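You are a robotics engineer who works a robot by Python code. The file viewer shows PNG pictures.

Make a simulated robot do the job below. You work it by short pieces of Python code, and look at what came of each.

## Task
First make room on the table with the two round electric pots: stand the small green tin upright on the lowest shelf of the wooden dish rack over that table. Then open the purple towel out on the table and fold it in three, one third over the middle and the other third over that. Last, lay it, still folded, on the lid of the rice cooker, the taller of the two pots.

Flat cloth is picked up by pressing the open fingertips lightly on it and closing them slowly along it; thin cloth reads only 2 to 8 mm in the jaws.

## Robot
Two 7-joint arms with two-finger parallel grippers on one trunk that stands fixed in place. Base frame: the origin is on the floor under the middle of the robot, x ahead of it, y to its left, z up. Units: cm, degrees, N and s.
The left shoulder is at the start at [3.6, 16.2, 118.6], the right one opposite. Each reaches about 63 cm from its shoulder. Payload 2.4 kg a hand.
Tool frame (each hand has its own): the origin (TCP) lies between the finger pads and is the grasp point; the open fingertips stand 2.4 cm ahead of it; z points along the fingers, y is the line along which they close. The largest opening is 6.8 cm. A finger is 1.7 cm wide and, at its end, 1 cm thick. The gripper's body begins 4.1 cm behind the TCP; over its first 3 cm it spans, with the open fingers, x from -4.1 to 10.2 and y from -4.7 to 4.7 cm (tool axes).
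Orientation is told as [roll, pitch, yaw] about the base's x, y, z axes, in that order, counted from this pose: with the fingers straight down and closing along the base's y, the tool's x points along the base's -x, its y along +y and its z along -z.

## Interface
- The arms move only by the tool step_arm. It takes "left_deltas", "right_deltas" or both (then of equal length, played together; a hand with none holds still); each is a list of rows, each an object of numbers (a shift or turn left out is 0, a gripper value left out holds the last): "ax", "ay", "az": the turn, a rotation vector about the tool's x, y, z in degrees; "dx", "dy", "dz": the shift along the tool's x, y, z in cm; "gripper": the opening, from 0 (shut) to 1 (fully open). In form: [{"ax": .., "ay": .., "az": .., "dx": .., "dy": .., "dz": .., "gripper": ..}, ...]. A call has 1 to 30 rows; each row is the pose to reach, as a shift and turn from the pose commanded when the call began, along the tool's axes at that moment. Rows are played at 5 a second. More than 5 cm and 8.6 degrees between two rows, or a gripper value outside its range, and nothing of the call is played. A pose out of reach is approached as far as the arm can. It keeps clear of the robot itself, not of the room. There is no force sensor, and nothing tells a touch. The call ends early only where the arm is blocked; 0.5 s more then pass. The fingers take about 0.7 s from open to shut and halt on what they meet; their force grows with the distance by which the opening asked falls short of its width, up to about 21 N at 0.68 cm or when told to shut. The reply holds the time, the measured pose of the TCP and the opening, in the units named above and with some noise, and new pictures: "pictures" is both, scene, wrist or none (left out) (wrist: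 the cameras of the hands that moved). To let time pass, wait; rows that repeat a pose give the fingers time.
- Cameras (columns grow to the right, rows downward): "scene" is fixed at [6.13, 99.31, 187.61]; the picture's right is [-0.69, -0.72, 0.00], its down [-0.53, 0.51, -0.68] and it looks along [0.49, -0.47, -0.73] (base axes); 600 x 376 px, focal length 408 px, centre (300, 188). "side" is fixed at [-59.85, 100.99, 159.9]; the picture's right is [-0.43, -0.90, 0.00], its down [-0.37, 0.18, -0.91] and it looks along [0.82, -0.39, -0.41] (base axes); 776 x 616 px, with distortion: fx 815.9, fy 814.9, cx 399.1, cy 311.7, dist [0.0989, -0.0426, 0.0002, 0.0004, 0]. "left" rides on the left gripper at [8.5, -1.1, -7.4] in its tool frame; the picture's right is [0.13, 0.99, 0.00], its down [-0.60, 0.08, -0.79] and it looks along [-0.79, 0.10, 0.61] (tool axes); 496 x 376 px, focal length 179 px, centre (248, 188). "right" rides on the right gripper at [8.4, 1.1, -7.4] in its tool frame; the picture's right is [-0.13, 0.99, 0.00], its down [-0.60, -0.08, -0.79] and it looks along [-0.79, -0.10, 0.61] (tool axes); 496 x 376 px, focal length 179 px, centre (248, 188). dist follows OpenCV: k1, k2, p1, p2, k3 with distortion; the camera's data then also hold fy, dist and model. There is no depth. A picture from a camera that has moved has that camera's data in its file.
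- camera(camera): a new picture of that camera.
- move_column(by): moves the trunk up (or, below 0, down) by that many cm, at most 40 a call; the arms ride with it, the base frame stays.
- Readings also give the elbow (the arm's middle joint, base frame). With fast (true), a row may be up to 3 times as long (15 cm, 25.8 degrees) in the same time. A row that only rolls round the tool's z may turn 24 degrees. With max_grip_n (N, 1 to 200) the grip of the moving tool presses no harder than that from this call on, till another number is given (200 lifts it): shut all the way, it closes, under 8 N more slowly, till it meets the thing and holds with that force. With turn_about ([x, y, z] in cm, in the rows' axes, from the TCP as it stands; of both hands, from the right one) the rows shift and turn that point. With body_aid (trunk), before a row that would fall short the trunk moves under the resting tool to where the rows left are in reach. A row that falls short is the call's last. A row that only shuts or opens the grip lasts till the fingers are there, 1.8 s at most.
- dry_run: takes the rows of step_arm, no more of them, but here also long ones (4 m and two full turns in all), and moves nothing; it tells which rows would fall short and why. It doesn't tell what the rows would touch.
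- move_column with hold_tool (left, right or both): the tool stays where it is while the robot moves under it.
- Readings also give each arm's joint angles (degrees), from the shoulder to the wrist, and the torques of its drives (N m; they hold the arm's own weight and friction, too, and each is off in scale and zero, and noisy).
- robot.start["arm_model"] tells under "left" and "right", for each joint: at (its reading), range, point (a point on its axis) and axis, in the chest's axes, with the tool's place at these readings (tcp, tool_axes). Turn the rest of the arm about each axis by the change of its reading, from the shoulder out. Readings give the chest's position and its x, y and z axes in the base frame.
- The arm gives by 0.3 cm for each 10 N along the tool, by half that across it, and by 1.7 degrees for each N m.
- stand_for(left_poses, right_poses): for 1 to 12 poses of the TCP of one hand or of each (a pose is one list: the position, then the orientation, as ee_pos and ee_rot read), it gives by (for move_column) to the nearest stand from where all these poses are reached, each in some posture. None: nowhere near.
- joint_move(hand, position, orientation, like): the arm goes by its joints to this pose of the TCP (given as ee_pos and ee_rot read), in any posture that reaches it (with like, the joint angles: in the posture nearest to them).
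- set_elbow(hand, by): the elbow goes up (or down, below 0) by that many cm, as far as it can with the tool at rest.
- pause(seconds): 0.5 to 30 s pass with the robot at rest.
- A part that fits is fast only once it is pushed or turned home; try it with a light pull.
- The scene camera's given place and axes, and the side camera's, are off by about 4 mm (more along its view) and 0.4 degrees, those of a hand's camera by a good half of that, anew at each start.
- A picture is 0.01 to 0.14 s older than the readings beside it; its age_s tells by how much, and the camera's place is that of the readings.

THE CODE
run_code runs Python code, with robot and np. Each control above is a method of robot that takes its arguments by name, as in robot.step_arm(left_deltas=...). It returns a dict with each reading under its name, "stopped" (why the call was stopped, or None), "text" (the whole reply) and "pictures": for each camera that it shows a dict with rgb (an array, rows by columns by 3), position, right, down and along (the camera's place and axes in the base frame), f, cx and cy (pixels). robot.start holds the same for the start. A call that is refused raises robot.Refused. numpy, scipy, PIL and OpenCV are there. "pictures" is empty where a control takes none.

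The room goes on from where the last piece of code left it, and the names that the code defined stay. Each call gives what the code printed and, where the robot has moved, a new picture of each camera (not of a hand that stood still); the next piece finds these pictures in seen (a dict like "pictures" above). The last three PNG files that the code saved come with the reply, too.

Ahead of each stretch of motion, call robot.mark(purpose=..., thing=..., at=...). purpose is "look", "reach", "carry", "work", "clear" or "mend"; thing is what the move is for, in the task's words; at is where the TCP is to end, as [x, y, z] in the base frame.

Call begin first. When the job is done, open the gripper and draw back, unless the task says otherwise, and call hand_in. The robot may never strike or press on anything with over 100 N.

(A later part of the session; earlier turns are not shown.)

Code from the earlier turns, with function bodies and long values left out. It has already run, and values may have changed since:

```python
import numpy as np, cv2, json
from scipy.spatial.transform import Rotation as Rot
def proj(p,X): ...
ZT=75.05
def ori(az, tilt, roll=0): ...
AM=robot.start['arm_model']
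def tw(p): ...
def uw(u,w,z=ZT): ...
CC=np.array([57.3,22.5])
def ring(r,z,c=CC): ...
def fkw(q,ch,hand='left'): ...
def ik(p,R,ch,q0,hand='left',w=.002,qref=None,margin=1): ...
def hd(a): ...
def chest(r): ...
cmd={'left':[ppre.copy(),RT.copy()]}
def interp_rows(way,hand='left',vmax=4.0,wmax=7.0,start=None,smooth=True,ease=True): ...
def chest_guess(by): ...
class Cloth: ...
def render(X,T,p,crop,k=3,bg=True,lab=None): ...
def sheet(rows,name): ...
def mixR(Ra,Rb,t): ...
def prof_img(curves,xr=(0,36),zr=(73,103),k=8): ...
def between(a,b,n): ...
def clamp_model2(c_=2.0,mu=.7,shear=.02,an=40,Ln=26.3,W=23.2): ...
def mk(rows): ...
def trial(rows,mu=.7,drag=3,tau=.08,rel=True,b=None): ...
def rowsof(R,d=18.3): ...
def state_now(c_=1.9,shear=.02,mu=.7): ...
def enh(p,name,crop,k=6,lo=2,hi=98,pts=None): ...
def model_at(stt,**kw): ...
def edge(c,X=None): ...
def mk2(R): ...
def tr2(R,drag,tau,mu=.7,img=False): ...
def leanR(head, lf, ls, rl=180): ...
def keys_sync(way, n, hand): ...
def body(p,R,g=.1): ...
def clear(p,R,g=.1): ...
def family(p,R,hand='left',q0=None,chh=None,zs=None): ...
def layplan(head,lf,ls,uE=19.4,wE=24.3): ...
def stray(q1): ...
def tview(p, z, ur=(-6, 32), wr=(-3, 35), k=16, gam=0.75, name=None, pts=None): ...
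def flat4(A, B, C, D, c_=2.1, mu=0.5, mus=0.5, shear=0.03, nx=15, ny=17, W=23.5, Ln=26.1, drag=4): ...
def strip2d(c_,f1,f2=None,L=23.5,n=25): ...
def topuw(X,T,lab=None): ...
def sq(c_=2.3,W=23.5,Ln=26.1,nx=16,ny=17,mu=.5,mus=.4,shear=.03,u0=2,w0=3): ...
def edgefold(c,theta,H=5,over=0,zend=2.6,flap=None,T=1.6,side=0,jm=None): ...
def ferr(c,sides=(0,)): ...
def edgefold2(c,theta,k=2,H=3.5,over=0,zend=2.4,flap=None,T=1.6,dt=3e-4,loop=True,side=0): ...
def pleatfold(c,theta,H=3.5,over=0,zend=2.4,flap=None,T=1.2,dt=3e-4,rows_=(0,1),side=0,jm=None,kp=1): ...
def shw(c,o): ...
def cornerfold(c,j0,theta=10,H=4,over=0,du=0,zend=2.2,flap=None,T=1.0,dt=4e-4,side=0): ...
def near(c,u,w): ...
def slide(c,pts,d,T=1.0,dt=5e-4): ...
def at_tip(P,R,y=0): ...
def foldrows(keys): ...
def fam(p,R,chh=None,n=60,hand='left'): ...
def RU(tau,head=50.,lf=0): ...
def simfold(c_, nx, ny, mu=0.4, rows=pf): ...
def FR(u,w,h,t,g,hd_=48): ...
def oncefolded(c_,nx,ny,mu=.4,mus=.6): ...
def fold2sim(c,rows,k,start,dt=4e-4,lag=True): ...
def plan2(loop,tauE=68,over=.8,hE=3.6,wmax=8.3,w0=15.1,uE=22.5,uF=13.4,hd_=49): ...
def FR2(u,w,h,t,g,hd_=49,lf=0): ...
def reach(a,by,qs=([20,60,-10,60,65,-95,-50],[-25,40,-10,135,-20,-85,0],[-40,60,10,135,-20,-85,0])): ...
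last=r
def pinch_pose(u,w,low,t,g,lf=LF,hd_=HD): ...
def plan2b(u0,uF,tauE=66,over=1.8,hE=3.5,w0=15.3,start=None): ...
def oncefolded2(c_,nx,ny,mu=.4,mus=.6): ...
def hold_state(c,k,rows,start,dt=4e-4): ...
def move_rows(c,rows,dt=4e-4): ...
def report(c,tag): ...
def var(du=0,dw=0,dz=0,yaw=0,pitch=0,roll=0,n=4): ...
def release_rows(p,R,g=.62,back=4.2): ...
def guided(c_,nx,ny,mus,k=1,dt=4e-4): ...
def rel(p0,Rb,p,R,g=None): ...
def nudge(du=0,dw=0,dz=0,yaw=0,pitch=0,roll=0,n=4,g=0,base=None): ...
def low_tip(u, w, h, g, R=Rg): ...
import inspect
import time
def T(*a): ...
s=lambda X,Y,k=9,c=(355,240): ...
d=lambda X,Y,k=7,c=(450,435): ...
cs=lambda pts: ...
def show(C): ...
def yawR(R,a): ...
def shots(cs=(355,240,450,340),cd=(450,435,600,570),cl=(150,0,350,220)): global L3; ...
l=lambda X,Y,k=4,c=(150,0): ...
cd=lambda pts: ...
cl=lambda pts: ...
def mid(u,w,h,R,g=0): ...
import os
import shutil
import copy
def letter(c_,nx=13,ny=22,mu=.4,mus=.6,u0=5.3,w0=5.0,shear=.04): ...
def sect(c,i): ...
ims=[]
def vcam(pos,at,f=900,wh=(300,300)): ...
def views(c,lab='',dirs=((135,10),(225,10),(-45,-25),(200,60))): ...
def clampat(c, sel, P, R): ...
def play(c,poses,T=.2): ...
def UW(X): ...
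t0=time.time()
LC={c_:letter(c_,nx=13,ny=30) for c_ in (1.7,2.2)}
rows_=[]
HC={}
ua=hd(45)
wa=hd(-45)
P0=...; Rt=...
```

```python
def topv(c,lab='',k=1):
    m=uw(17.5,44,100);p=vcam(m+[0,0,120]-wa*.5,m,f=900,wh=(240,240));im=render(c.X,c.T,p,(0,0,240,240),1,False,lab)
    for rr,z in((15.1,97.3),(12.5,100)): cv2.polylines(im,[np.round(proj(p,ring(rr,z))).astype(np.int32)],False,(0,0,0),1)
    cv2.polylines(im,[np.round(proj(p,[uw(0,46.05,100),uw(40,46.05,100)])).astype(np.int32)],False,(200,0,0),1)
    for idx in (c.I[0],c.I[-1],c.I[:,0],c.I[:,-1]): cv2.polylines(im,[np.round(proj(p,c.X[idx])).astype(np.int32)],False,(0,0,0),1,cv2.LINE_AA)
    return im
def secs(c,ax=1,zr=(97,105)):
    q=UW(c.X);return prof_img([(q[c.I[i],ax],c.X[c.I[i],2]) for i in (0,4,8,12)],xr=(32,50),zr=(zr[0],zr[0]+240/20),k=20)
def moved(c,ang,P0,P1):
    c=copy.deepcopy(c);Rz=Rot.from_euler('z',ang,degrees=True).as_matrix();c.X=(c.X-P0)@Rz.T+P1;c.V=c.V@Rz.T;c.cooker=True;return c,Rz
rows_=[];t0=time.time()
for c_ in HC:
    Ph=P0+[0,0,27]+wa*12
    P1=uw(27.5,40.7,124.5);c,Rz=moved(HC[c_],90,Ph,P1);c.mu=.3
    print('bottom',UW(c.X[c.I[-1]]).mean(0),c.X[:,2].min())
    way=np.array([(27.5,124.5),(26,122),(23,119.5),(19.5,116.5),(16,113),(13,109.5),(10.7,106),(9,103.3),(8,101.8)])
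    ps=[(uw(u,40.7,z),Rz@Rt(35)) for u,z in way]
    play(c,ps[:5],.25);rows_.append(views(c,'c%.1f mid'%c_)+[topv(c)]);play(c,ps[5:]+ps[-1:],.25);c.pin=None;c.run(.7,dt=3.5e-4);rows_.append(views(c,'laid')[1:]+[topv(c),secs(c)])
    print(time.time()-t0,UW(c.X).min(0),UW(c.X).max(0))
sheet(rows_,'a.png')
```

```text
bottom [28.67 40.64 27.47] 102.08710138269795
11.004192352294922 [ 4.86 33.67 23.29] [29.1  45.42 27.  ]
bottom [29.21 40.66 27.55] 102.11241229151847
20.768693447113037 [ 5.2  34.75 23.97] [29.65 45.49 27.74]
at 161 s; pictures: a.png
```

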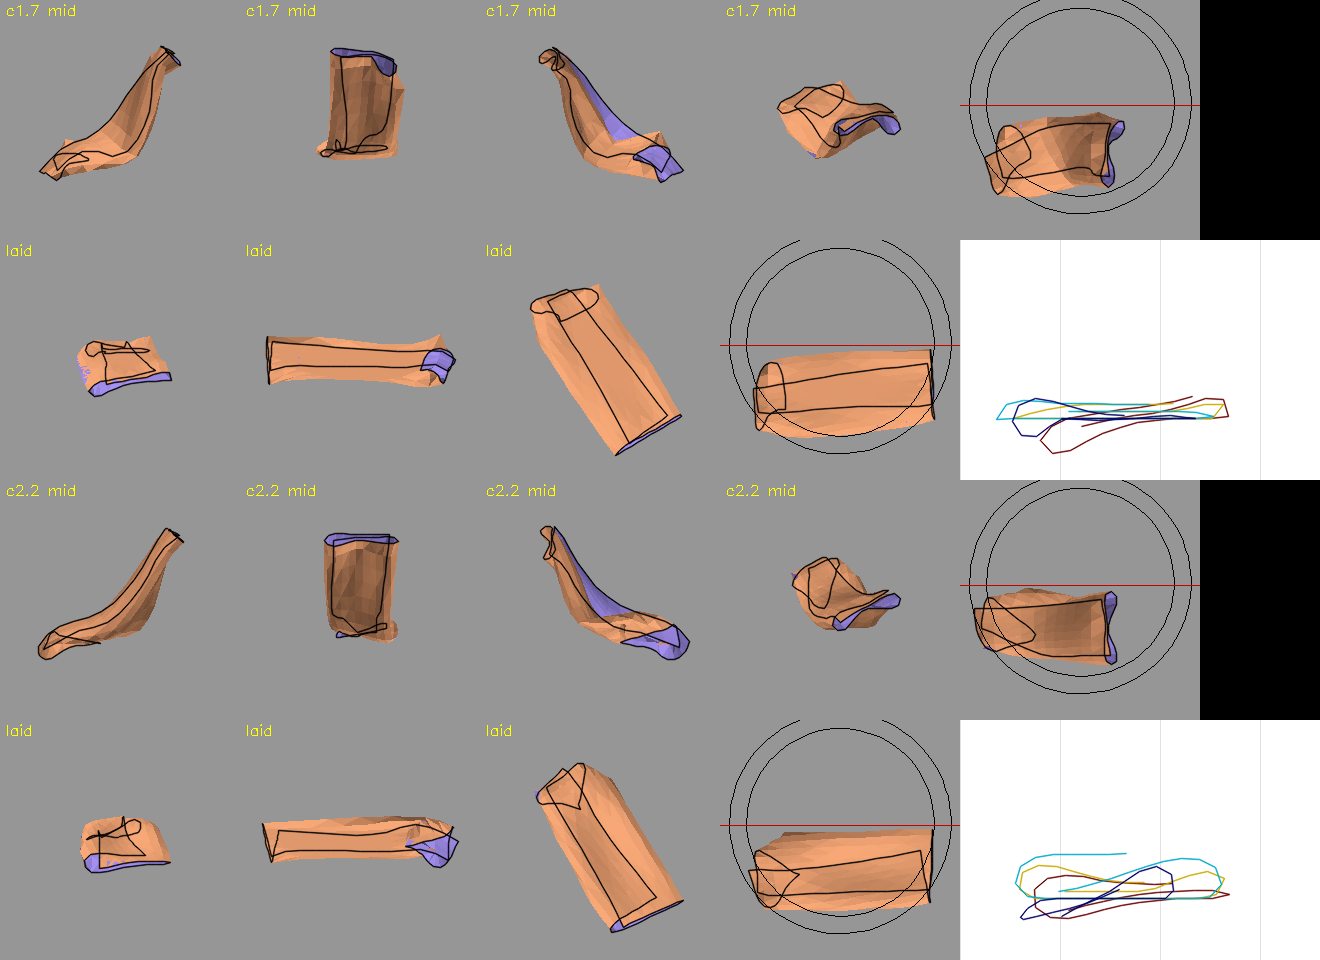

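```python
rows_=[];t0=time.time()
for c_ in HC:
  for Lr in (22.3,):
    Ph=P0+[0,0,27]+wa*12
    P1=uw(27.5,40.7,124.5);c,Rz=moved(HC[c_],90,Ph,P1);c.mu=.3
    th=np.radians([8,18,29,40,51,62,72,80,86]);way=[(29.8-Lr*np.sin(t),100.3+Lr*np.cos(t)) for t in th]
    ps=[(uw(u,40.7,z),Rz@Rt(35)) for u,z in way]
    play(c,ps[:4],.25);rows_.append(views(c,'c%.1f mid'%c_)+[topv(c)]);play(c,ps[4:]+ps[-1:],.25);c.pin=None;c.run(.7,dt=3.5e-4);rows_.append(views(c,'laid')[1:]+[topv(c),secs(c)])
    print(time.time()-t0,UW(c.X).min(0),UW(c.X).max(0))
sheet(rows_,'a.png')
rows_=[]
for c_ in LC:
    c=copy.deepcopy(LC[c_]);q=UW(c.X);c.mu=.3
    sel=(abs(q[:,1]-16.85)<.5)&((abs(q[:,0]-6.3)<.55)|(abs(q[:,0]-13.2)<.55));c.pin=np.where(sel)[0];print(sel.sum())
    lay=np.digitize(c.uv[c.pin,1],[8.6,18.0]);zz=np.array([.54,.18,.9])[lay]
    X0=c.X[c.pin].copy();X1=X0.copy();X1[:,2]=ZT+zz;c.run(.3,lambda s_:X0+(X1-X0)*s_,dt=3.5e-4)
    sg=np.sign(9.75-q[c.pin,0]);X2=X1+sg[:,None]*ua*2.2;c.run(.8,lambda s_:X1+(X2-X1)*s_,dt=3.5e-4);rows_.append(views(c,'pinched'))
    X3=X2+[0,0,14];c.run(1,lambda s_:X2+(X3-X2)*s_,dt=3.5e-4);c.run(.8,lambda s_:X3,dt=3.5e-4);rows_.append(views(c,'lifted'))
    c.run(1,lambda s_:X3+(X2-X3)*s_,dt=3.5e-4);c.pin=None;c.run(.8,dt=3.5e-4);rows_.append(views(c,'down'))
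sheet(rows_,'b.png')
```

```text
11.809624433517456 [ 1.81 31.16  7.14] [16.31 43.24 26.56]
22.059192895889282 [ 1.99 28.54  4.18] [15.38 40.25 26.72]
8
8
at 161 s; pictures: a.png, b.png
```

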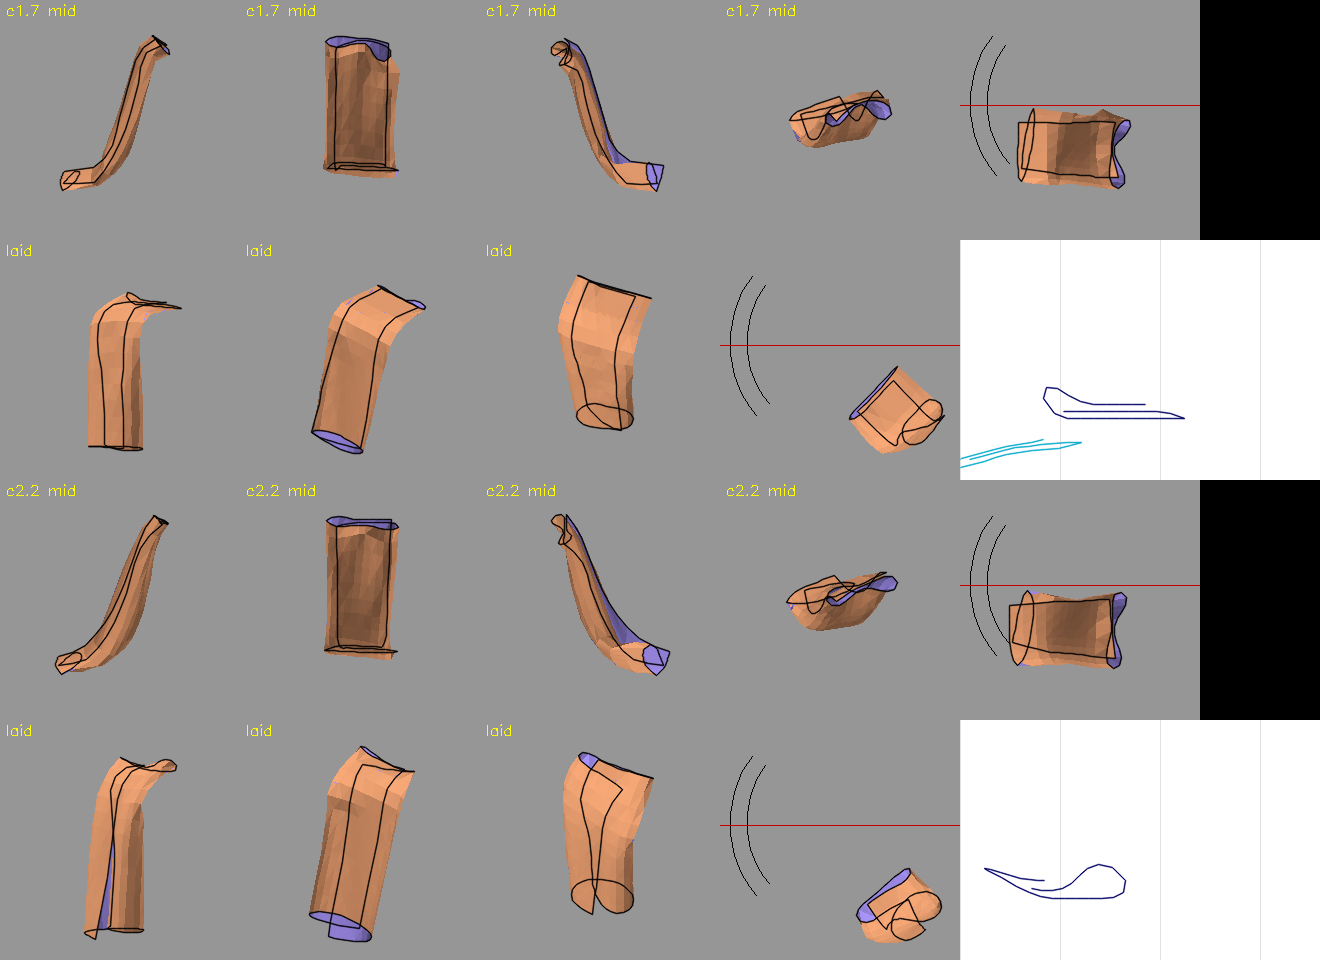

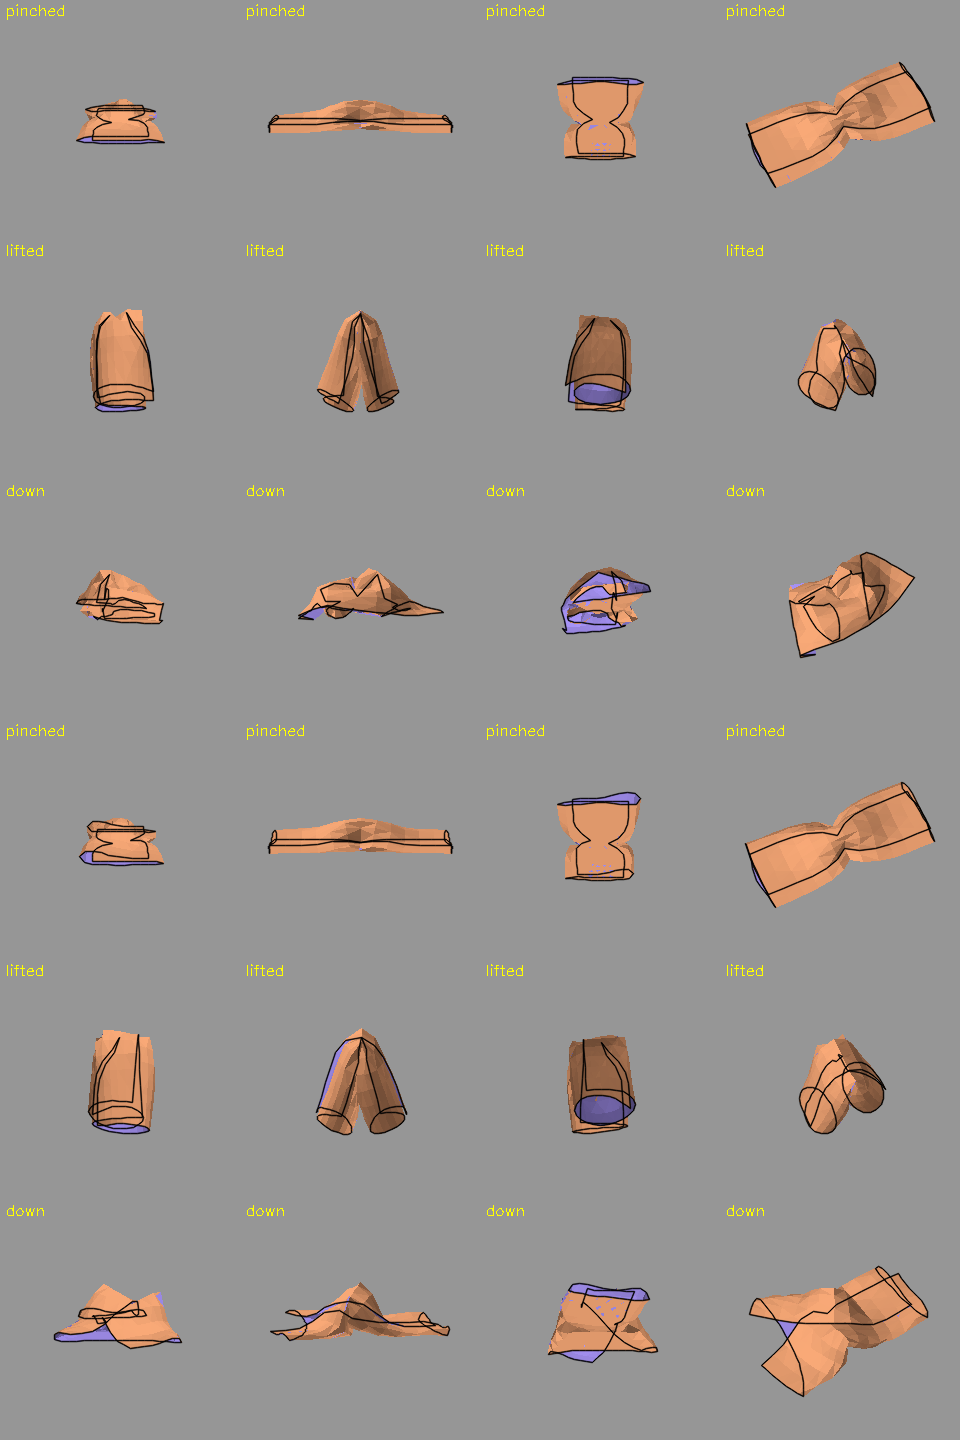

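```python
print(AM['left']['range'])
ch=chest(last);q_now=np.array(last['left_joint angles'],float)
def pressR(cam,lean):
    # fingers down, camera toward heading cam; lean>0: fingers lean toward the camera's heading (camera on top)
    return ori(cam,lean,180)
print(pressR(0,0).round(2),pressR(0,30).round(2))
Pc=uw(10,16.8,ZT+1)
for name,cams in (('CW A',[228,200,170,145]),('CCW A',[48,75,100,130]),('CW B',[48,20,-10,-35]),('CCW B',[-132,-105,-80,-50])):
    for cam in cams:
        s_=''
        for lean in (-30,-15,0,15,30,45,55):
            R=pressR(cam,lean);p=at_tip(Pc,R);F=fam(p,R,n=6)
            sg=sorted(set(f[0] for f in F));s_+=' %d:%s'%(lean,''.join('+' if x>0 else '-' for x in sg) or '.')
        print(name,cam,s_)
```

```text
[[-66.0, 170.0], [-23.0, 147.0], [-147.0, 147.0], [2.0, 144.0], [-164.0, 164.0], [-115.0, 115.0], [-172.0, 172.0]]
[[ 1.  0.  0.]
 [ 0. -1.  0.]
 [ 0.  0. -1.]] [[ 0.87  0.    0.5 ]
 [ 0.   -1.    0.  ]
 [ 0.5   0.   -0.87]]
CW A 228  -30:. -15:. 0:-+ 15:-+ 30:-+ 45:. 55:.
CW A 200  -30:+ -15:. 0:- 15:-+ 30:- 45:. 55:.
CW A 170  -30:+ -15:+ 0:-+ 15:- 30:-+ 45:-+ 55:.
CW A 145  -30:+ -15:+ 0:-+ 15:-+ 30:-+ 45:+ 55:+
CCW A 48  -30:-+ -15:-+ 0:-+ 15:+ 30:. 45:. 55:-
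CCW A 75  -30:-+ -15:-+ 0:-+ 15:-+ 30:-+ 45:-+ 55:-+
CCW A 100  -30:+ -15:-+ 0:-+ 15:-+ 30:-+ 45:+ 55:-+
CCW A 130  -30:+ -15:+ 0:-+ 15:-+ 30:-+ 45:-+ 55:+
CW B 48  -30:-+ -15:-+ 0:-+ 15:+ 30:. 45:. 55:-
CW B 20  -30:-+ -15:+ 0:-+ 15:+ 30:+ 45:+ 55:+
CW B -10  -30:+ -15:+ 0:. 15:+ 30:+ 45:+ 55:+
CW B -35  -30:-+ -15:-+ 0:-+ 15:+ 30:+ 45:+ 55:+
CCW B -132  -30:. -15:. 0:-+ 15:-+ 30:-+ 45:. 55:.
CCW B -105  -30:- -15:- 0:- 15:-+ 30:-+ 45:. 55:.
CCW B -80  -30:-+ -15:-+ 0:-+ 15:-+ 30:-+ 45:-+ 55:-+
CCW B -50  -30:-+ -15:-+ 0:- 15:+ 30:+ 45:+ 55:+
at 161 s; pictures: none, as the robot has not moved
```

```python
def mirror_w(c,w0):
    q=UW(c.X);c.X=c.X-2*(q[:,1]-w0)[:,None]*wa;c.V=c.V-2*(c.V@wa)[:,None]*wa;c.hist=None;c.pairs=None;c.cnt=0
def drape(c_,mu,mir,way,wc=40.7,pitch=35,T=.25,pics=(3,)):
    Ph=P0+[0,0,27]+wa*12;P1=uw(way[0][0],wc,way[0][1]);c,Rz=moved(HC[c_],90,Ph,P1);c.mu=mu
    if mir: mirror_w(c,wc)
    c.loc=(c.X[c.pin]-P1)@(Rz@Rt(35))
    ps=[(uw(a[0],a[2] if len(a)>2 else wc,a[1]),Rz@Rt(pitch)) for a in way[1:]];out=[]
    for i,p in enumerate(ps):
        play(c,[p],T)
        if i in pics: out+=views(c,'c%.1f mu%.1f m%d #%d'%(c_,mu,mir,i),dirs=((135,5),))
    play(c,ps[-1:],T);c.pin=None;c.run(.6,dt=3.5e-4)
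    q=UW(c.X);print(c_,mu,mir,q.min(0).round(1),q.max(0).round(1))
    return out+[topv(c),secs(c)],c
wayB=[(29,124.5),(28.7,122.3),(26.5,120.8),(23.5,119.5),(21,117),(18.5,114),(15.7,110.7),(13,107.5),(10.5,104.3),(8.3,101.8)]
rows_=[];t0=time.time()
for c_,mu,mir in ((1.7,.3,0),(1.7,.3,1),(2.2,.3,0),(2.2,.3,1),(1.7,.55,1)):
    o,_=drape(c_,mu,mir,wayB,pics=(2,4,6));rows_.append(o)
print(time.time()-t0);sheet(rows_,'a.png')
```

```text
1.7 0.3 0 [ 5.7 35.4 23.7] [29.9 45.7 27.7]
1.7 0.3 1 [ 5.8 35.4 23.8] [29.5 46.  27.1]
2.2 0.3 0 [ 5.6 29.  17.7] [29.6 46.4 27.1]
2.2 0.3 1 [ 5.2 33.5 22.5] [30.5 45.5 26.9]
1.7 0.55 1 [ 5.8 35.9 23.9] [29.2 45.9 27.8]
57.02691078186035
at 161 s; pictures: a.png
```

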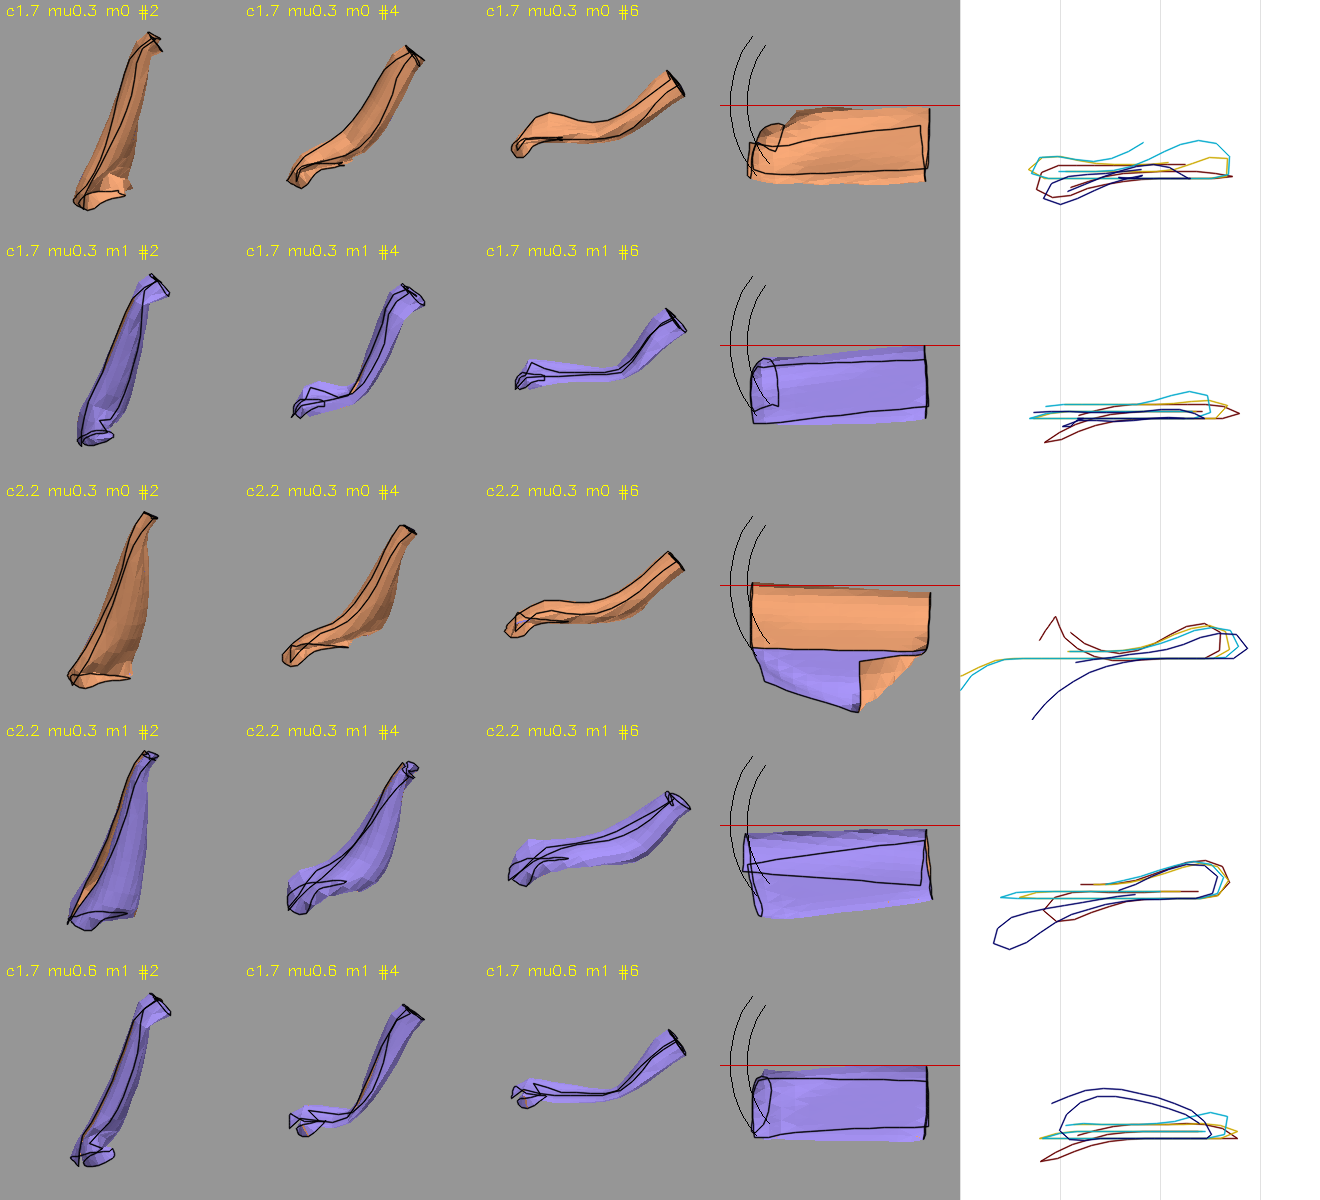

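```python
def ring(r,z,n=60):
    a=np.linspace(0,2*np.pi,n);return np.c_[CC[0]+r*np.cos(a),CC[1]+r*np.sin(a),np.full(n,z)]
wayC=[(32.5,124.5),(32.3,121.6),(29.8,121.2),(26.5,120.6),(23,119.3),(19.8,117),(17.3,114),(15,110.8),(12.7,107.5),(10.4,104.3),(8.3,101.8)]
wayD=[(30.5,124.5),(30.3,122.4),(27.8,121.9),(24.8,121.2),(22,119.7),(19.8,117),(17.5,114),(15.2,110.8),(12.8,107.5),(10.4,104.3),(8.3,101.8)]
rows_=[];t0=time.time()
for c_,mu,mir,w_ in ((1.7,.3,1,wayC),(2.2,.3,1,wayC),(1.7,.55,1,wayC),(1.7,.3,1,wayD),(2.2,.55,1,wayD)):
    o,_=drape(c_,mu,mir,w_,pics=(1,3,5,7));rows_.append(o)
print(time.time()-t0);sheet(rows_,'a.png')
```

```text
1.7 0.3 1 [ 5.8 35.2 23.1] [29.9 45.9 25.8]
2.2 0.3 1 [ 5.9 35.4 23.5] [29.9 45.3 26.8]
1.7 0.55 1 [ 6.1 36.1 23.6] [30.  46.3 25.8]
1.7 0.3 1 [ 4.3 36.  23.1] [28.3 46.4 25.9]
2.2 0.55 1 [ 4.2 35.3 23. ] [29.1 46.2 26.8]
59.72264742851257
at 161 s; pictures: a.png
```

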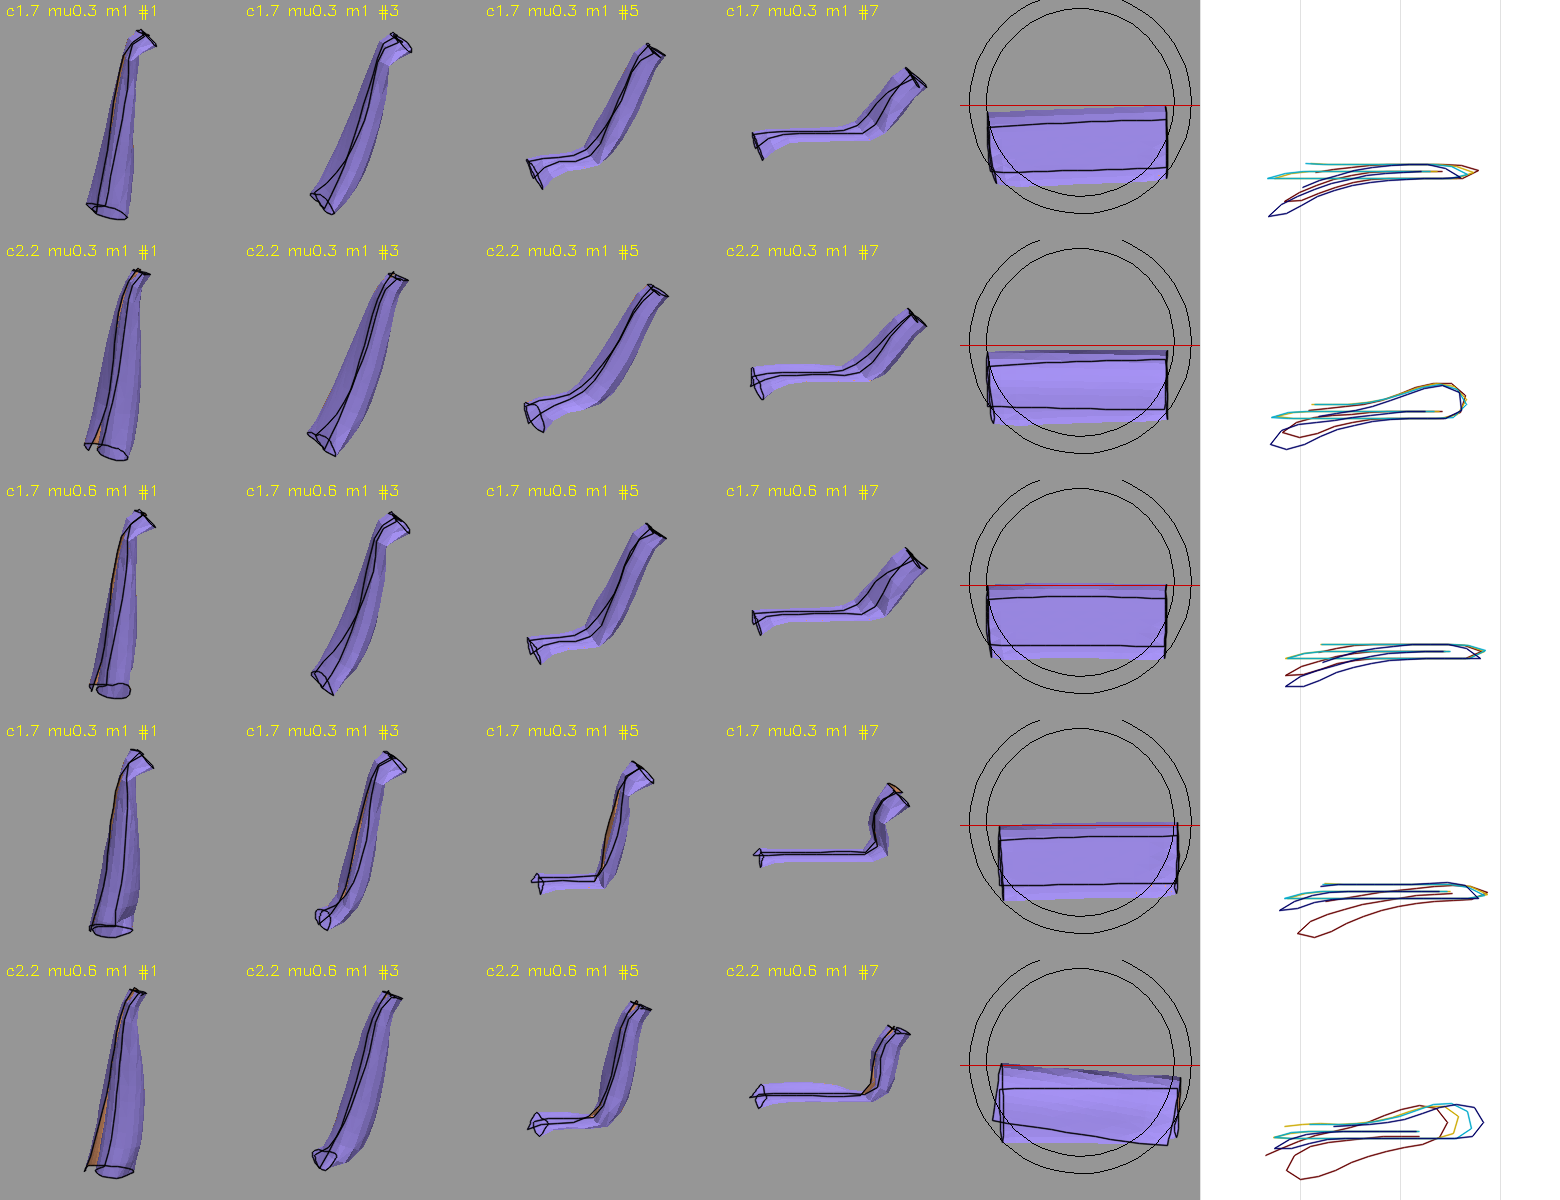

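```python
def chain(poses,q,chh,every=1,pr=True):
    out=[]
    for i,a in enumerate(poses):
        q,e,ea=ik(a[0],a[1],chh,q);T_,A_,pts=fkw(q,chh,'left');out.append(q)
        if pr and (i%every==0 or i==len(poses)-1): print(i,np.round(q).astype(int),round(e,2),round(ea,1),'elbow',np.round(pts[3]),'wrist',np.round(pts[5]),{k:float(v) if v is not None else None for k,v in clear(a[0],a[1],a[2] or 0).items()})
    return q
pc,Rn=cmd['left']
Rp0=pressR(228,0);Rp1=pressR(138,0)
way=[(pc+[0,0,1.5]-hd(58)*3,Rn,.4),(at_tip(uw(7,12,ZT+8),mixR(Rn,Rp0,.5)),mixR(Rn,Rp0,.5),.8),(at_tip(uw(10,16.8,ZT+5),Rp0),Rp0,1),(at_tip(uw(10,16.8,ZT+1),Rp0),Rp0,1)]
A1=interp_rows(way,'left');print(len(A1));q1=chain(A1,q_now,ch,3)
A2=[(at_tip(uw(10-.8*f,16.8-5*f*f,ZT+1),pressR(228-90*f,0)),pressR(228-90*f,0),1) for f in np.linspace(0,1,13)[1:]];q2=chain(A2,q1,ch,3)
Rk=ori(28,75,-90);print(Rk.round(2))
if Rk[1,0]<0: Rk=ori(28,75,90)
way=[(at_tip(uw(7,11.8,ZT+6),mixR(Rp1,Rk,.2)),mixR(Rp1,Rk,.2),.8),(at_tip(uw(-2,11.8,ZT+6),mixR(Rp1,Rk,.7)),mixR(Rp1,Rk,.7),.8),(at_tip(uw(-4.5,11,ZT+1),Rk),Rk,.8),(at_tip(uw(0,11.8,ZT+.5),Rk),Rk,.8)]
A3=interp_rows(way,'left',start=A2[-1][:2]);print(len(A3));q3=chain(A3,q2,ch,3)
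```

```text
17
0 [-36  10  22 143 -38 -62 -25] 1.04 2.8 elbow [-9. 21. 84.] wrist [13. 24. 85.] {'tipz': 2.55, 'bodyz': 2.9, 'cook': 21.9, 'xmax': 22.7}
3 [ -19   38   17  143  -15 -108  -10] 2.2 5.3 elbow [-1. 31. 85.] wrist [20. 25. 91.] {'tipz': 4.41, 'bodyz': 6.4, 'cook': 19.6, 'xmax': 23.6}
6 [  17    5   35  142  -30 -114  -53] 0.0 0.0 elbow [11. 20. 79.] wrist [22. 27. 97.] {'tipz': 5.57, 'bodyz': 9.2, 'cook': 16.0, 'xmax': 27.5}
9 [  43   -4   45  129  -50 -114  -60] 0.0 0.0 elbow [21. 16. 83.] wrist [26. 30. 99.] {'tipz': 5.9, 'bodyz': 10.9, 'cook': 13.1, 'xmax': 31.0}
12 [  59   -5   54  112  -59 -114  -50] 0.0 0.0 elbow [25. 16. 88.] wrist [ 30.  34. 100.] {'tipz': 5.82, 'bodyz': 11.8, 'cook': 10.6, 'xmax': 34.5}
15 [  70   -2   67  100  -62 -114  -38] 0.0 0.0 elbow [27. 18. 91.] wrist [31. 38. 99.] {'tipz': 4.96, 'bodyz': 11.5, 'cook': 10.4, 'xmax': 36.2}
16 [  66   -3   71   97  -58 -108  -35] 0.0 0.0 elbow [26. 17. 90.] wrist [31. 38. 95.] {'tipz': 1.0, 'bodyz': 7.5, 'cook': 10.4, 'xmax': 36.2}
0 [  65   -3   70   98  -56 -109  -42] 0.0 0.0 elbow [26. 17. 89.] wrist [31. 38. 95.] {'tipz': 1.0, 'bodyz': 7.5, 'cook': 10.3, 'xmax': 35.9}
3 [  61   -1   67   98  -52 -113  -63] 0.0 0.0 elbow [25. 18. 88.] wrist [30. 38. 95.] {'tipz': 1.0, 'bodyz': 7.5, 'cook': 10.9, 'xmax': 35.1}
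6 [  60    0   67   99  -51 -114  -87] 0.0 0.0 elbow [25. 19. 88.] wrist [30. 39. 95.] {'tipz': 1.0, 'bodyz': 7.5, 'cook': 12.4, 'xmax': 33.8}
9 [  60    2   69  100  -51 -114 -113] 0.0 0.0 elbow [25. 19. 88.] wrist [28. 40. 95.] {'tipz': 1.0, 'bodyz': 7.5, 'cook': 14.8, 'xmax': 32.9}
11 [  60    4   71  100  -51 -114 -131] 0.0 0.0 elbow [25. 20. 88.] wrist [27. 41. 95.] {'tipz': 1.0, 'bodyz': 7.5, 'cook': 16.1, 'xmax': 32.0}
[[ 0.47 -0.23  0.85]
 [-0.88 -0.12  0.45]
 [-0.   -0.97 -0.26]]
13
0 [  63    1   72  112  -54 -114 -140] 0.0 0.0 elbow [26. 19. 89.] wrist [25. 39. 98.] {'tipz': 3.19, 'bodyz': 9.5, 'cook': 16.6, 'xmax': 30.8}
3 [  65   -8   80  140  -41 -114 -159] 0.0 0.0 elbow [26. 15. 89.] wrist [17. 33. 98.] {'tipz': 4.45, 'bodyz': 9.8, 'cook': 19.3, 'xmax': 26.8}
6 [  62   -8  106  143   -7 -114 -171] 5.46 4.9 elbow [25. 15. 87.] wrist [11. 32. 92.] {'tipz': 3.42, 'bodyz': 7.3, 'cook': 21.7, 'xmax': 22.8}
9 [  44  -20  137  143   60 -114 -171] 1.21 4.8 elbow [18. 10. 82.] wrist [ 2. 25. 85.] {'tipz': 0.27, 'bodyz': 2.2, 'cook': 24.2, 'xmax': 19.3}
12 [  38  -22  125  132   62 -102 -171] 1.0 5.2 elbow [16.  9. 81.] wrist [ 4. 28. 82.] {'tipz': -3.09, 'bodyz': -2.4, 'cook': 22.4, 'xmax': 21.7}
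at 161 s; pictures: none, as the robot has not moved
```

```python
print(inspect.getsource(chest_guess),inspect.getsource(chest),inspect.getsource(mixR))
for by in (-16.5,-8,0,8): print(by,chest_guess(by))
Rk=ori(28,72,90)
def PO(u,w,h,R,g=0): return (at_tip(uw(u,w,ZT+h),R),R,g)
keyp={'press0':PO(10,16.8,1,Rp0),'press1':PO(9.2,11.8,1,Rp1),'pre':PO(-4.5,10.5,.5,Rk),'pick':PO(-.3,11.8,.5,Rk),'lift':PO(14,14,26,ori(28,60,90)),'far':PO(32.3,40.7,46.5,ori(27,62,90)),'mid':PO(17.3,40.7,39,ori(27,62,90)),'end':PO(8.3,40.7,26.8,ori(27,70,90))}
for by in (-8,0,6):
    chh=chest_guess(by)
    for n,a in keyp.items():
        F=fam(a[0],a[1],chh,n=14);print(by,n,[f for f in F if f[0]<0][::max(1,len([f for f in F if f[0]<0])-1)],'| +',len([f for f in F if f[0]>0]))
```

```text
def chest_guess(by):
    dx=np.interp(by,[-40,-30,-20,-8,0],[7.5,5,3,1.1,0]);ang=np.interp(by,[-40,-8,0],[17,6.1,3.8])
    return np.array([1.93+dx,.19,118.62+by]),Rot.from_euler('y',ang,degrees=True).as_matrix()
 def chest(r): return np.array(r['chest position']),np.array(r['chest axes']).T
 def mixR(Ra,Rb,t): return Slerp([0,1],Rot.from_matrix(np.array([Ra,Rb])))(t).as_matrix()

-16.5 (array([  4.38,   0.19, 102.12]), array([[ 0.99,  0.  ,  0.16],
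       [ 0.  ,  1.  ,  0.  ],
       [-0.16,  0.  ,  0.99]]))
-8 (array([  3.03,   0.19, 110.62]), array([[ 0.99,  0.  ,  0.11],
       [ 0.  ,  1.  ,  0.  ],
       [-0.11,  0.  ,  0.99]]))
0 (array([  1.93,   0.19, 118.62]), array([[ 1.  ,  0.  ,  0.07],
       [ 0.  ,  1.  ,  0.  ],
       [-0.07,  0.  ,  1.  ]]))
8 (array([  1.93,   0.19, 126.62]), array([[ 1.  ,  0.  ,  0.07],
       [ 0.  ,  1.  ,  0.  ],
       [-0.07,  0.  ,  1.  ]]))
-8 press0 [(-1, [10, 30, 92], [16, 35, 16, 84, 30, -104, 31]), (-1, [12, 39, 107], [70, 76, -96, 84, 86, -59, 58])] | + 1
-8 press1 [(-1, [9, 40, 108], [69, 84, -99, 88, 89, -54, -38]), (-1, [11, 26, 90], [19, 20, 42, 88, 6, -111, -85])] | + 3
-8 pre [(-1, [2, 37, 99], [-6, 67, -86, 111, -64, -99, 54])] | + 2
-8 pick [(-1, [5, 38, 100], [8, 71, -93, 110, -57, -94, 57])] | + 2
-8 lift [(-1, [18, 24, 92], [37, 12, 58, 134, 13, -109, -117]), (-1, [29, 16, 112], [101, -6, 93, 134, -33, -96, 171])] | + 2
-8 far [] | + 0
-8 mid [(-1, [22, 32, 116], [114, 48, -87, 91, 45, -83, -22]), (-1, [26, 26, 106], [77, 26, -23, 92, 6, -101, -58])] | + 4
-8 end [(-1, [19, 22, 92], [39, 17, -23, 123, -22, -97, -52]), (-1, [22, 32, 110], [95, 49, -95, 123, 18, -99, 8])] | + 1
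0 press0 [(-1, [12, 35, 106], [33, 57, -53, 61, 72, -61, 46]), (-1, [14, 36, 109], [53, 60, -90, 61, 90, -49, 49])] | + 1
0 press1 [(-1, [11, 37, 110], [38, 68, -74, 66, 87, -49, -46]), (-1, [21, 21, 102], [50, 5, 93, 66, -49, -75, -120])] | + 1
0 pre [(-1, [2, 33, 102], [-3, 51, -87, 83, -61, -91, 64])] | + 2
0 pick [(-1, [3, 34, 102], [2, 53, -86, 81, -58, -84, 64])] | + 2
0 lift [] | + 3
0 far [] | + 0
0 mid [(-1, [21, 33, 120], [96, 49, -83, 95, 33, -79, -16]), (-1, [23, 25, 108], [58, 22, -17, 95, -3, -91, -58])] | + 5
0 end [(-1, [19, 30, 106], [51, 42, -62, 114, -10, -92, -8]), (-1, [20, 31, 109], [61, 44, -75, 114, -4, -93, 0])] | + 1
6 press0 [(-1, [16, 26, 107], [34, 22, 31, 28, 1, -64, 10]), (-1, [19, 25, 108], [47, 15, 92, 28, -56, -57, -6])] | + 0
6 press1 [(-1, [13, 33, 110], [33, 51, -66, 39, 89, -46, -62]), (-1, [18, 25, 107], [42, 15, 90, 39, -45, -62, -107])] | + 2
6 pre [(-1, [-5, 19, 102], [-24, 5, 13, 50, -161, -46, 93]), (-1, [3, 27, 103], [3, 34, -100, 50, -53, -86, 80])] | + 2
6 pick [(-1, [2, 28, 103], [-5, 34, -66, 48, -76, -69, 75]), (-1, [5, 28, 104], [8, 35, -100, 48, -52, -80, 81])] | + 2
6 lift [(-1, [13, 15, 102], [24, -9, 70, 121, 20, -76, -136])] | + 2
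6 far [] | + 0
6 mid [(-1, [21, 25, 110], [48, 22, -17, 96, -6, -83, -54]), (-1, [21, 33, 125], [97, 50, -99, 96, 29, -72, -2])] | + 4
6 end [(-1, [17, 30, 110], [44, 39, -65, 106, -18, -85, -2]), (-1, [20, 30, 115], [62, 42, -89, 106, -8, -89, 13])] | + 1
at 161 s; pictures: none, as the robot has not moved
```

```python
def strip_pitch(R,a,sdir=45):   # pitch the hand down by a about the strip's cross axis
    return Rot.from_rotvec(hd(sdir+90)*np.radians(a)).as_matrix()@R
Rr=yawR(Rn,-14)
for by in (-6,0):
    chh=chest_guess(by);dz=by+16.5
    st=(at_tip(uw(4,8.6,ZT+4.5+dz),Rr)+[-(4.38-chh[0][0]),0,0],Rr)
    q0,e,ea=ik(st[0],st[1],chh,q_now);print('by',by,np.round(q0),e)
    way=[PO(9,15,9,mixR(Rr,Rp0,.75),1),PO(10,16.8,4,Rp0,1),PO(10,16.8,1,Rp0,1)]
    A1=interp_rows(way,'left',start=st);print(len(A1));q1=chain(A1,q0,chh,4)
    q2=chain(A2,q1,chh,6)
    way=[PO(7,11.8,5,mixR(Rp1,Rk,.15),.8),PO(-2,11.5,5.5,mixR(Rp1,Rk,.7),.8),PO(-5,10.3,1,Rk,.8),PO(-.3,11.8,.5,Rk,.8)]
    A3=interp_rows(way,'left',start=A2[-1][:2]);print(len(A3));q3=chain(A3,q2,chh,3)
    Rh=strip_pitch(Rk,0)
    way=[PO(4,12,10,strip_pitch(Rk,15)),PO(14,13,25,strip_pitch(Rk,20)),PO(22,20,42,strip_pitch(Rk,8)),PO(29,33,49,Rh),PO(31,40.7,48,Rh),PO(23,40.7,44,Rh),PO(15,40.7,35.7,Rh),PO(8.3,40.7,26.8,Rh)]
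    A4=interp_rows(way,'left',start=A3[-1][:2]);print(len(A4));q4=chain(A4,q3,chh,3)
```

```text
by -6 [-54.  10.  34. 143. -20. -38. -31.] 0.3303223285677451
17
0 [-50  14  31 143 -20 -48 -26] 0.59 1.4 elbow [-13.  23.  98.] wrist [ 9. 27. 97.] {'tipz': 10.5, 'bodyz': 12.9, 'cook': 24.7, 'xmax': 21.9}
4 [-25  24  25 141  -9 -89 -18] 0.0 0.0 elbow [-4. 27. 93.] wrist [ 17.  27. 100.] {'tipz': 9.34, 'bodyz': 13.0, 'cook': 19.3, 'xmax': 24.7}
8 [   1   22   23  125   -4 -109  -11] 0.0 0.0 elbow [ 5. 26. 91.] wrist [ 24.  29. 102.] {'tipz': 8.56, 'bodyz': 13.4, 'cook': 14.0, 'xmax': 29.9}
12 [  25    8   37  105  -17 -114  -15] 0.0 0.0 elbow [14. 21. 91.] wrist [ 29.  34. 102.] {'tipz': 7.35, 'bodyz': 13.3, 'cook': 10.8, 'xmax': 34.1}
16 [  32    8   48   80  -14 -103   -2] 0.0 0.0 elbow [16. 22. 92.] wrist [31. 38. 95.] {'tipz': 1.0, 'bodyz': 7.5, 'cook': 10.4, 'xmax': 36.2}
0 [  31    9   46   80  -12 -104   -8] 0.0 0.0 elbow [16. 22. 92.] wrist [31. 38. 95.] {'tipz': 1.0, 'bodyz': 7.5, 'cook': 10.3, 'xmax': 35.9}
6 [  22   17   38   82    2 -106  -45] 0.0 0.0 elbow [13. 25. 92.] wrist [30. 39. 95.] {'tipz': 1.0, 'bodyz': 7.5, 'cook': 12.4, 'xmax': 33.8}
11 [  14   25   35   83   16 -104  -78] 0.0 0.0 elbow [ 9. 28. 92.] wrist [27. 41. 95.] {'tipz': 1.0, 'bodyz': 7.5, 'cook': 16.1, 'xmax': 32.0}
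12
0 [   7   22   38  101   17 -108  -77] 0.0 0.0 elbow [ 7. 27. 91.] wrist [24. 39. 98.] {'tipz': 3.6, 'bodyz': 9.9, 'cook': 16.7, 'xmax': 30.4}
3 [-13   5  43 129  17 -90 -82] 0.0 0.0 elbow [-1. 20. 89.] wrist [16. 32. 97.] {'tipz': 3.45, 'bodyz': 8.7, 'cook': 19.9, 'xmax': 25.8}
6 [-35 -15  41 137  23 -50 -94] 0.0 0.0 elbow [-9. 12. 93.] wrist [ 8. 26. 93.] {'tipz': 2.69, 'bodyz': 6.3, 'cook': 22.4, 'xmax': 21.8}
9 [ -52   -5   23  114   31    8 -100] 0.0 0.0 elbow [-15.  15.  98.] wrist [ 1. 24. 84.] {'tipz': -1.67, 'bodyz': -0.1, 'cook': 25.6, 'xmax': 17.7}
11 [-42   0  23 104  29  12 -99] 0.0 0.0 elbow [-12.  17.  94.] wrist [ 4. 26. 81.] {'tipz': -3.04, 'bodyz': -2.0, 'cook': 22.4, 'xmax': 21.6}
27
0 [-42  -2  30 117  30  -7 -97] 0.0 0.0 elbow [-12.  17.  95.] wrist [ 6. 27. 86.] {'tipz': 2.92, 'bodyz': 2.0, 'cook': 22.2, 'xmax': 22.1}
3 [-34  12  47 137  32 -54 -78] 0.0 0.0 elbow [-9. 23. 94.] wrist [11. 32. 99.] {'tipz': 12.88, 'bodyz': 13.2, 'cook': 20.1, 'xmax': 25.9}
6 [-21  41  55 130  45 -77 -66] 0.0 0.0 elbow [-2. 34. 97.] wrist [ 16.  37. 110.] {'tipz': 22.35, 'bodyz': 23.1, 'cook': 18.2, 'xmax': 31.1}
9 [ -9  67  50 120  51 -81 -54] 0.0 0.0 elbow [  4.  39. 105.] wrist [ 21.  37. 119.] {'tipz': 32.99, 'bodyz': 33.1, 'cook': None, 'xmax': 36.7}
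12 [-13  97  44 100  58 -65 -43] 0.0 0.0 elbow [  8.  40. 117.] wrist [ 28.  36. 126.] {'tipz': 41.94, 'bodyz': 41.3, 'cook': None, 'xmax': 43.6}
15 [-34 128  49  69  67 -48 -38] 0.0 0.0 elbow [ 16.  34. 124.] wrist [ 37.  33. 130.] {'tipz': 47.63, 'bodyz': 46.3, 'cook': None, 'xmax': 53.9}
18 [-64 146  90  40  48 -48 -46] 1.2 3.5 elbow [ 24.  27. 120.] wrist [ 45.  28. 128.] {'tipz': 46.92, 'bodyz': 45.4, 'cook': None, 'xmax': 63.4}
21 [-65 132  85  88  35 -73 -17] 0.0 0.0 elbow [ 21.  32. 118.] wrist [ 39.  20. 123.] {'tipz': 41.0, 'bodyz': 39.5, 'cook': None, 'xmax': 56.1}
24 [-65 131  69 113  27 -86  10] 0.0 0.0 elbow [ 21.  33. 118.] wrist [ 34.  15. 114.] {'tipz': 32.11, 'bodyz': 30.6, 'cook': None, 'xmax': 50.7}
26 [-65 140  54 121  24 -93  30] 0.0 0.0 elbow [ 23.  30. 118.] wrist [ 31.  12. 108.] {'tipz': 25.85, 'bodyz': 24.3, 'cook': 3.0, 'xmax': 47.4}
by 0 [-56.   9.  34. 143. -20. -38. -31.] 0.30537226208478624
17
0 [-50  12  32 143 -19 -48 -29] 0.26 0.6 elbow [-14.  22. 103.] wrist [  8.  27. 103.] {'tipz': 16.0, 'bodyz': 18.4, 'cook': 25.3, 'xmax': 21.2}
4 [-23  12  26 135 -14 -80 -27] 0.0 0.0 elbow [-5. 23. 97.] wrist [ 16.  27. 103.] {'tipz': 12.77, 'bodyz': 16.4, 'cook': 19.7, 'xmax': 24.2}
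8 [  1  10  26 117 -14 -96 -18] 0.0 0.0 elbow [ 5. 21. 95.] wrist [ 24.  29. 103.] {'tipz': 9.97, 'bodyz': 14.9, 'cook': 14.2, 'xmax': 29.8}
12 [  18    9   34   94  -12 -100   -7] 0.0 0.0 elbow [11. 21. 96.] wrist [ 29.  34. 102.] {'tipz': 7.14, 'bodyz': 13.1, 'cook': 10.8, 'xmax': 34.1}
16 [ 28  13  43  61  -8 -88   4] 0.0 0.0 elbow [15. 23. 99.] wrist [31. 38. 95.] {'tipz': 1.0, 'bodyz': 7.5, 'cook': 10.4, 'xmax': 36.2}
0 [ 28  13  41  61  -6 -88  -2] 0.0 0.0 elbow [15. 23. 98.] wrist [31. 38. 95.] {'tipz': 1.0, 'bodyz': 7.5, 'cook': 10.3, 'xmax': 35.9}
6 [ 21  19  33  64   6 -89 -42] 0.0 0.0 elbow [12. 25. 98.] wrist [30. 39. 95.] {'tipz': 1.0, 'bodyz': 7.5, 'cook': 12.4, 'xmax': 33.8}
11 [ 13  26  28  66  18 -88 -77] 0.0 0.0 elbow [ 9. 28. 98.] wrist [27. 41. 95.] {'tipz': 1.0, 'bodyz': 7.5, 'cook': 16.1, 'xmax': 32.0}
12
0 [  3  22  32  87  19 -92 -75] 0.0 0.0 elbow [ 6. 27. 97.] wrist [24. 39. 98.] {'tipz': 3.6, 'bodyz': 9.9, 'cook': 16.7, 'xmax': 30.4}
3 [-19   7  35 115  15 -73 -77] 0.0 0.0 elbow [-3. 21. 96.] wrist [16. 32. 97.] {'tipz': 3.45, 'bodyz': 8.7, 'cook': 19.9, 'xmax': 25.8}
6 [-38  -7  32 121  14 -35 -84] 0.0 0.0 elbow [-11.  15.  99.] wrist [ 8. 26. 93.] {'tipz': 2.69, 'bodyz': 6.3, 'cook': 22.4, 'xmax': 21.8}
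9 [-43  -4  22  94  13  17 -86] 0.0 0.0 elbow [-12.  15. 100.] wrist [ 1. 24. 84.] {'tipz': -1.67, 'bodyz': -0.1, 'cook': 25.6, 'xmax': 17.7}
11 [-32   1  22  81  13  23 -86] 0.0 0.0 elbow [-8. 18. 98.] wrist [ 4. 26. 81.] {'tipz': -3.04, 'bodyz': -2.0, 'cook': 22.4, 'xmax': 21.6}
27
0 [-37   2  25  98  15   5 -84] 0.0 0.0 elbow [-10.  18.  99.] wrist [ 6. 27. 86.] {'tipz': 2.92, 'bodyz': 2.0, 'cook': 22.2, 'xmax': 22.1}
3 [-37  14  36 125  24 -38 -74] 0.0 0.0 elbow [-10.  24. 100.] wrist [11. 32. 99.] {'tipz': 12.88, 'bodyz': 13.2, 'cook': 20.1, 'xmax': 25.9}
6 [-27  37  46 125  37 -62 -65] 0.0 0.0 elbow [ -4.  32. 102.] wrist [ 16.  37. 110.] {'tipz': 22.35, 'bodyz': 23.1, 'cook': 18.2, 'xmax': 31.1}
9 [-13  58  42 121  41 -73 -55] 0.0 0.0 elbow [  2.  38. 107.] wrist [ 21.  37. 119.] {'tipz': 32.99, 'bodyz': 33.1, 'cook': None, 'xmax': 36.7}
12 [-10  93  29 105  49 -58 -35] 0.0 0.0 elbow [  6.  40. 120.] wrist [ 28.  36. 126.] {'tipz': 41.94, 'bodyz': 41.3, 'cook': None, 'xmax': 43.6}
15 [-37 127  38  76  57 -41 -21] 0.0 0.0 elbow [ 15.  34. 129.] wrist [ 37.  33. 130.] {'tipz': 47.63, 'bodyz': 46.3, 'cook': None, 'xmax': 53.9}
18 [-65 146  66  43  55 -39 -31] 0.82 2.0 elbow [ 24.  28. 125.] wrist [ 46.  28. 128.] {'tipz': 46.92, 'bodyz': 45.4, 'cook': None, 'xmax': 63.4}
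21 [-62 134  63  89  33 -65   0] 0.0 0.0 elbow [ 21.  32. 125.] wrist [ 39.  20. 123.] {'tipz': 41.0, 'bodyz': 39.5, 'cook': None, 'xmax': 56.1}
24 [-65 138  51 109  23 -80  26] 0.0 0.0 elbow [ 22.  31. 124.] wrist [ 34.  15. 114.] {'tipz': 32.11, 'bodyz': 30.6, 'cook': None, 'xmax': 50.7}
26 [-65 146  38 117  21 -83  44] 1.06 4.4 elbow [ 24.  28. 124.] wrist [ 30.  13. 109.] {'tipz': 25.85, 'bodyz': 24.3, 'cook': 3.0, 'xmax': 47.4}
at 161 s; pictures: none, as the robot has not moved
```

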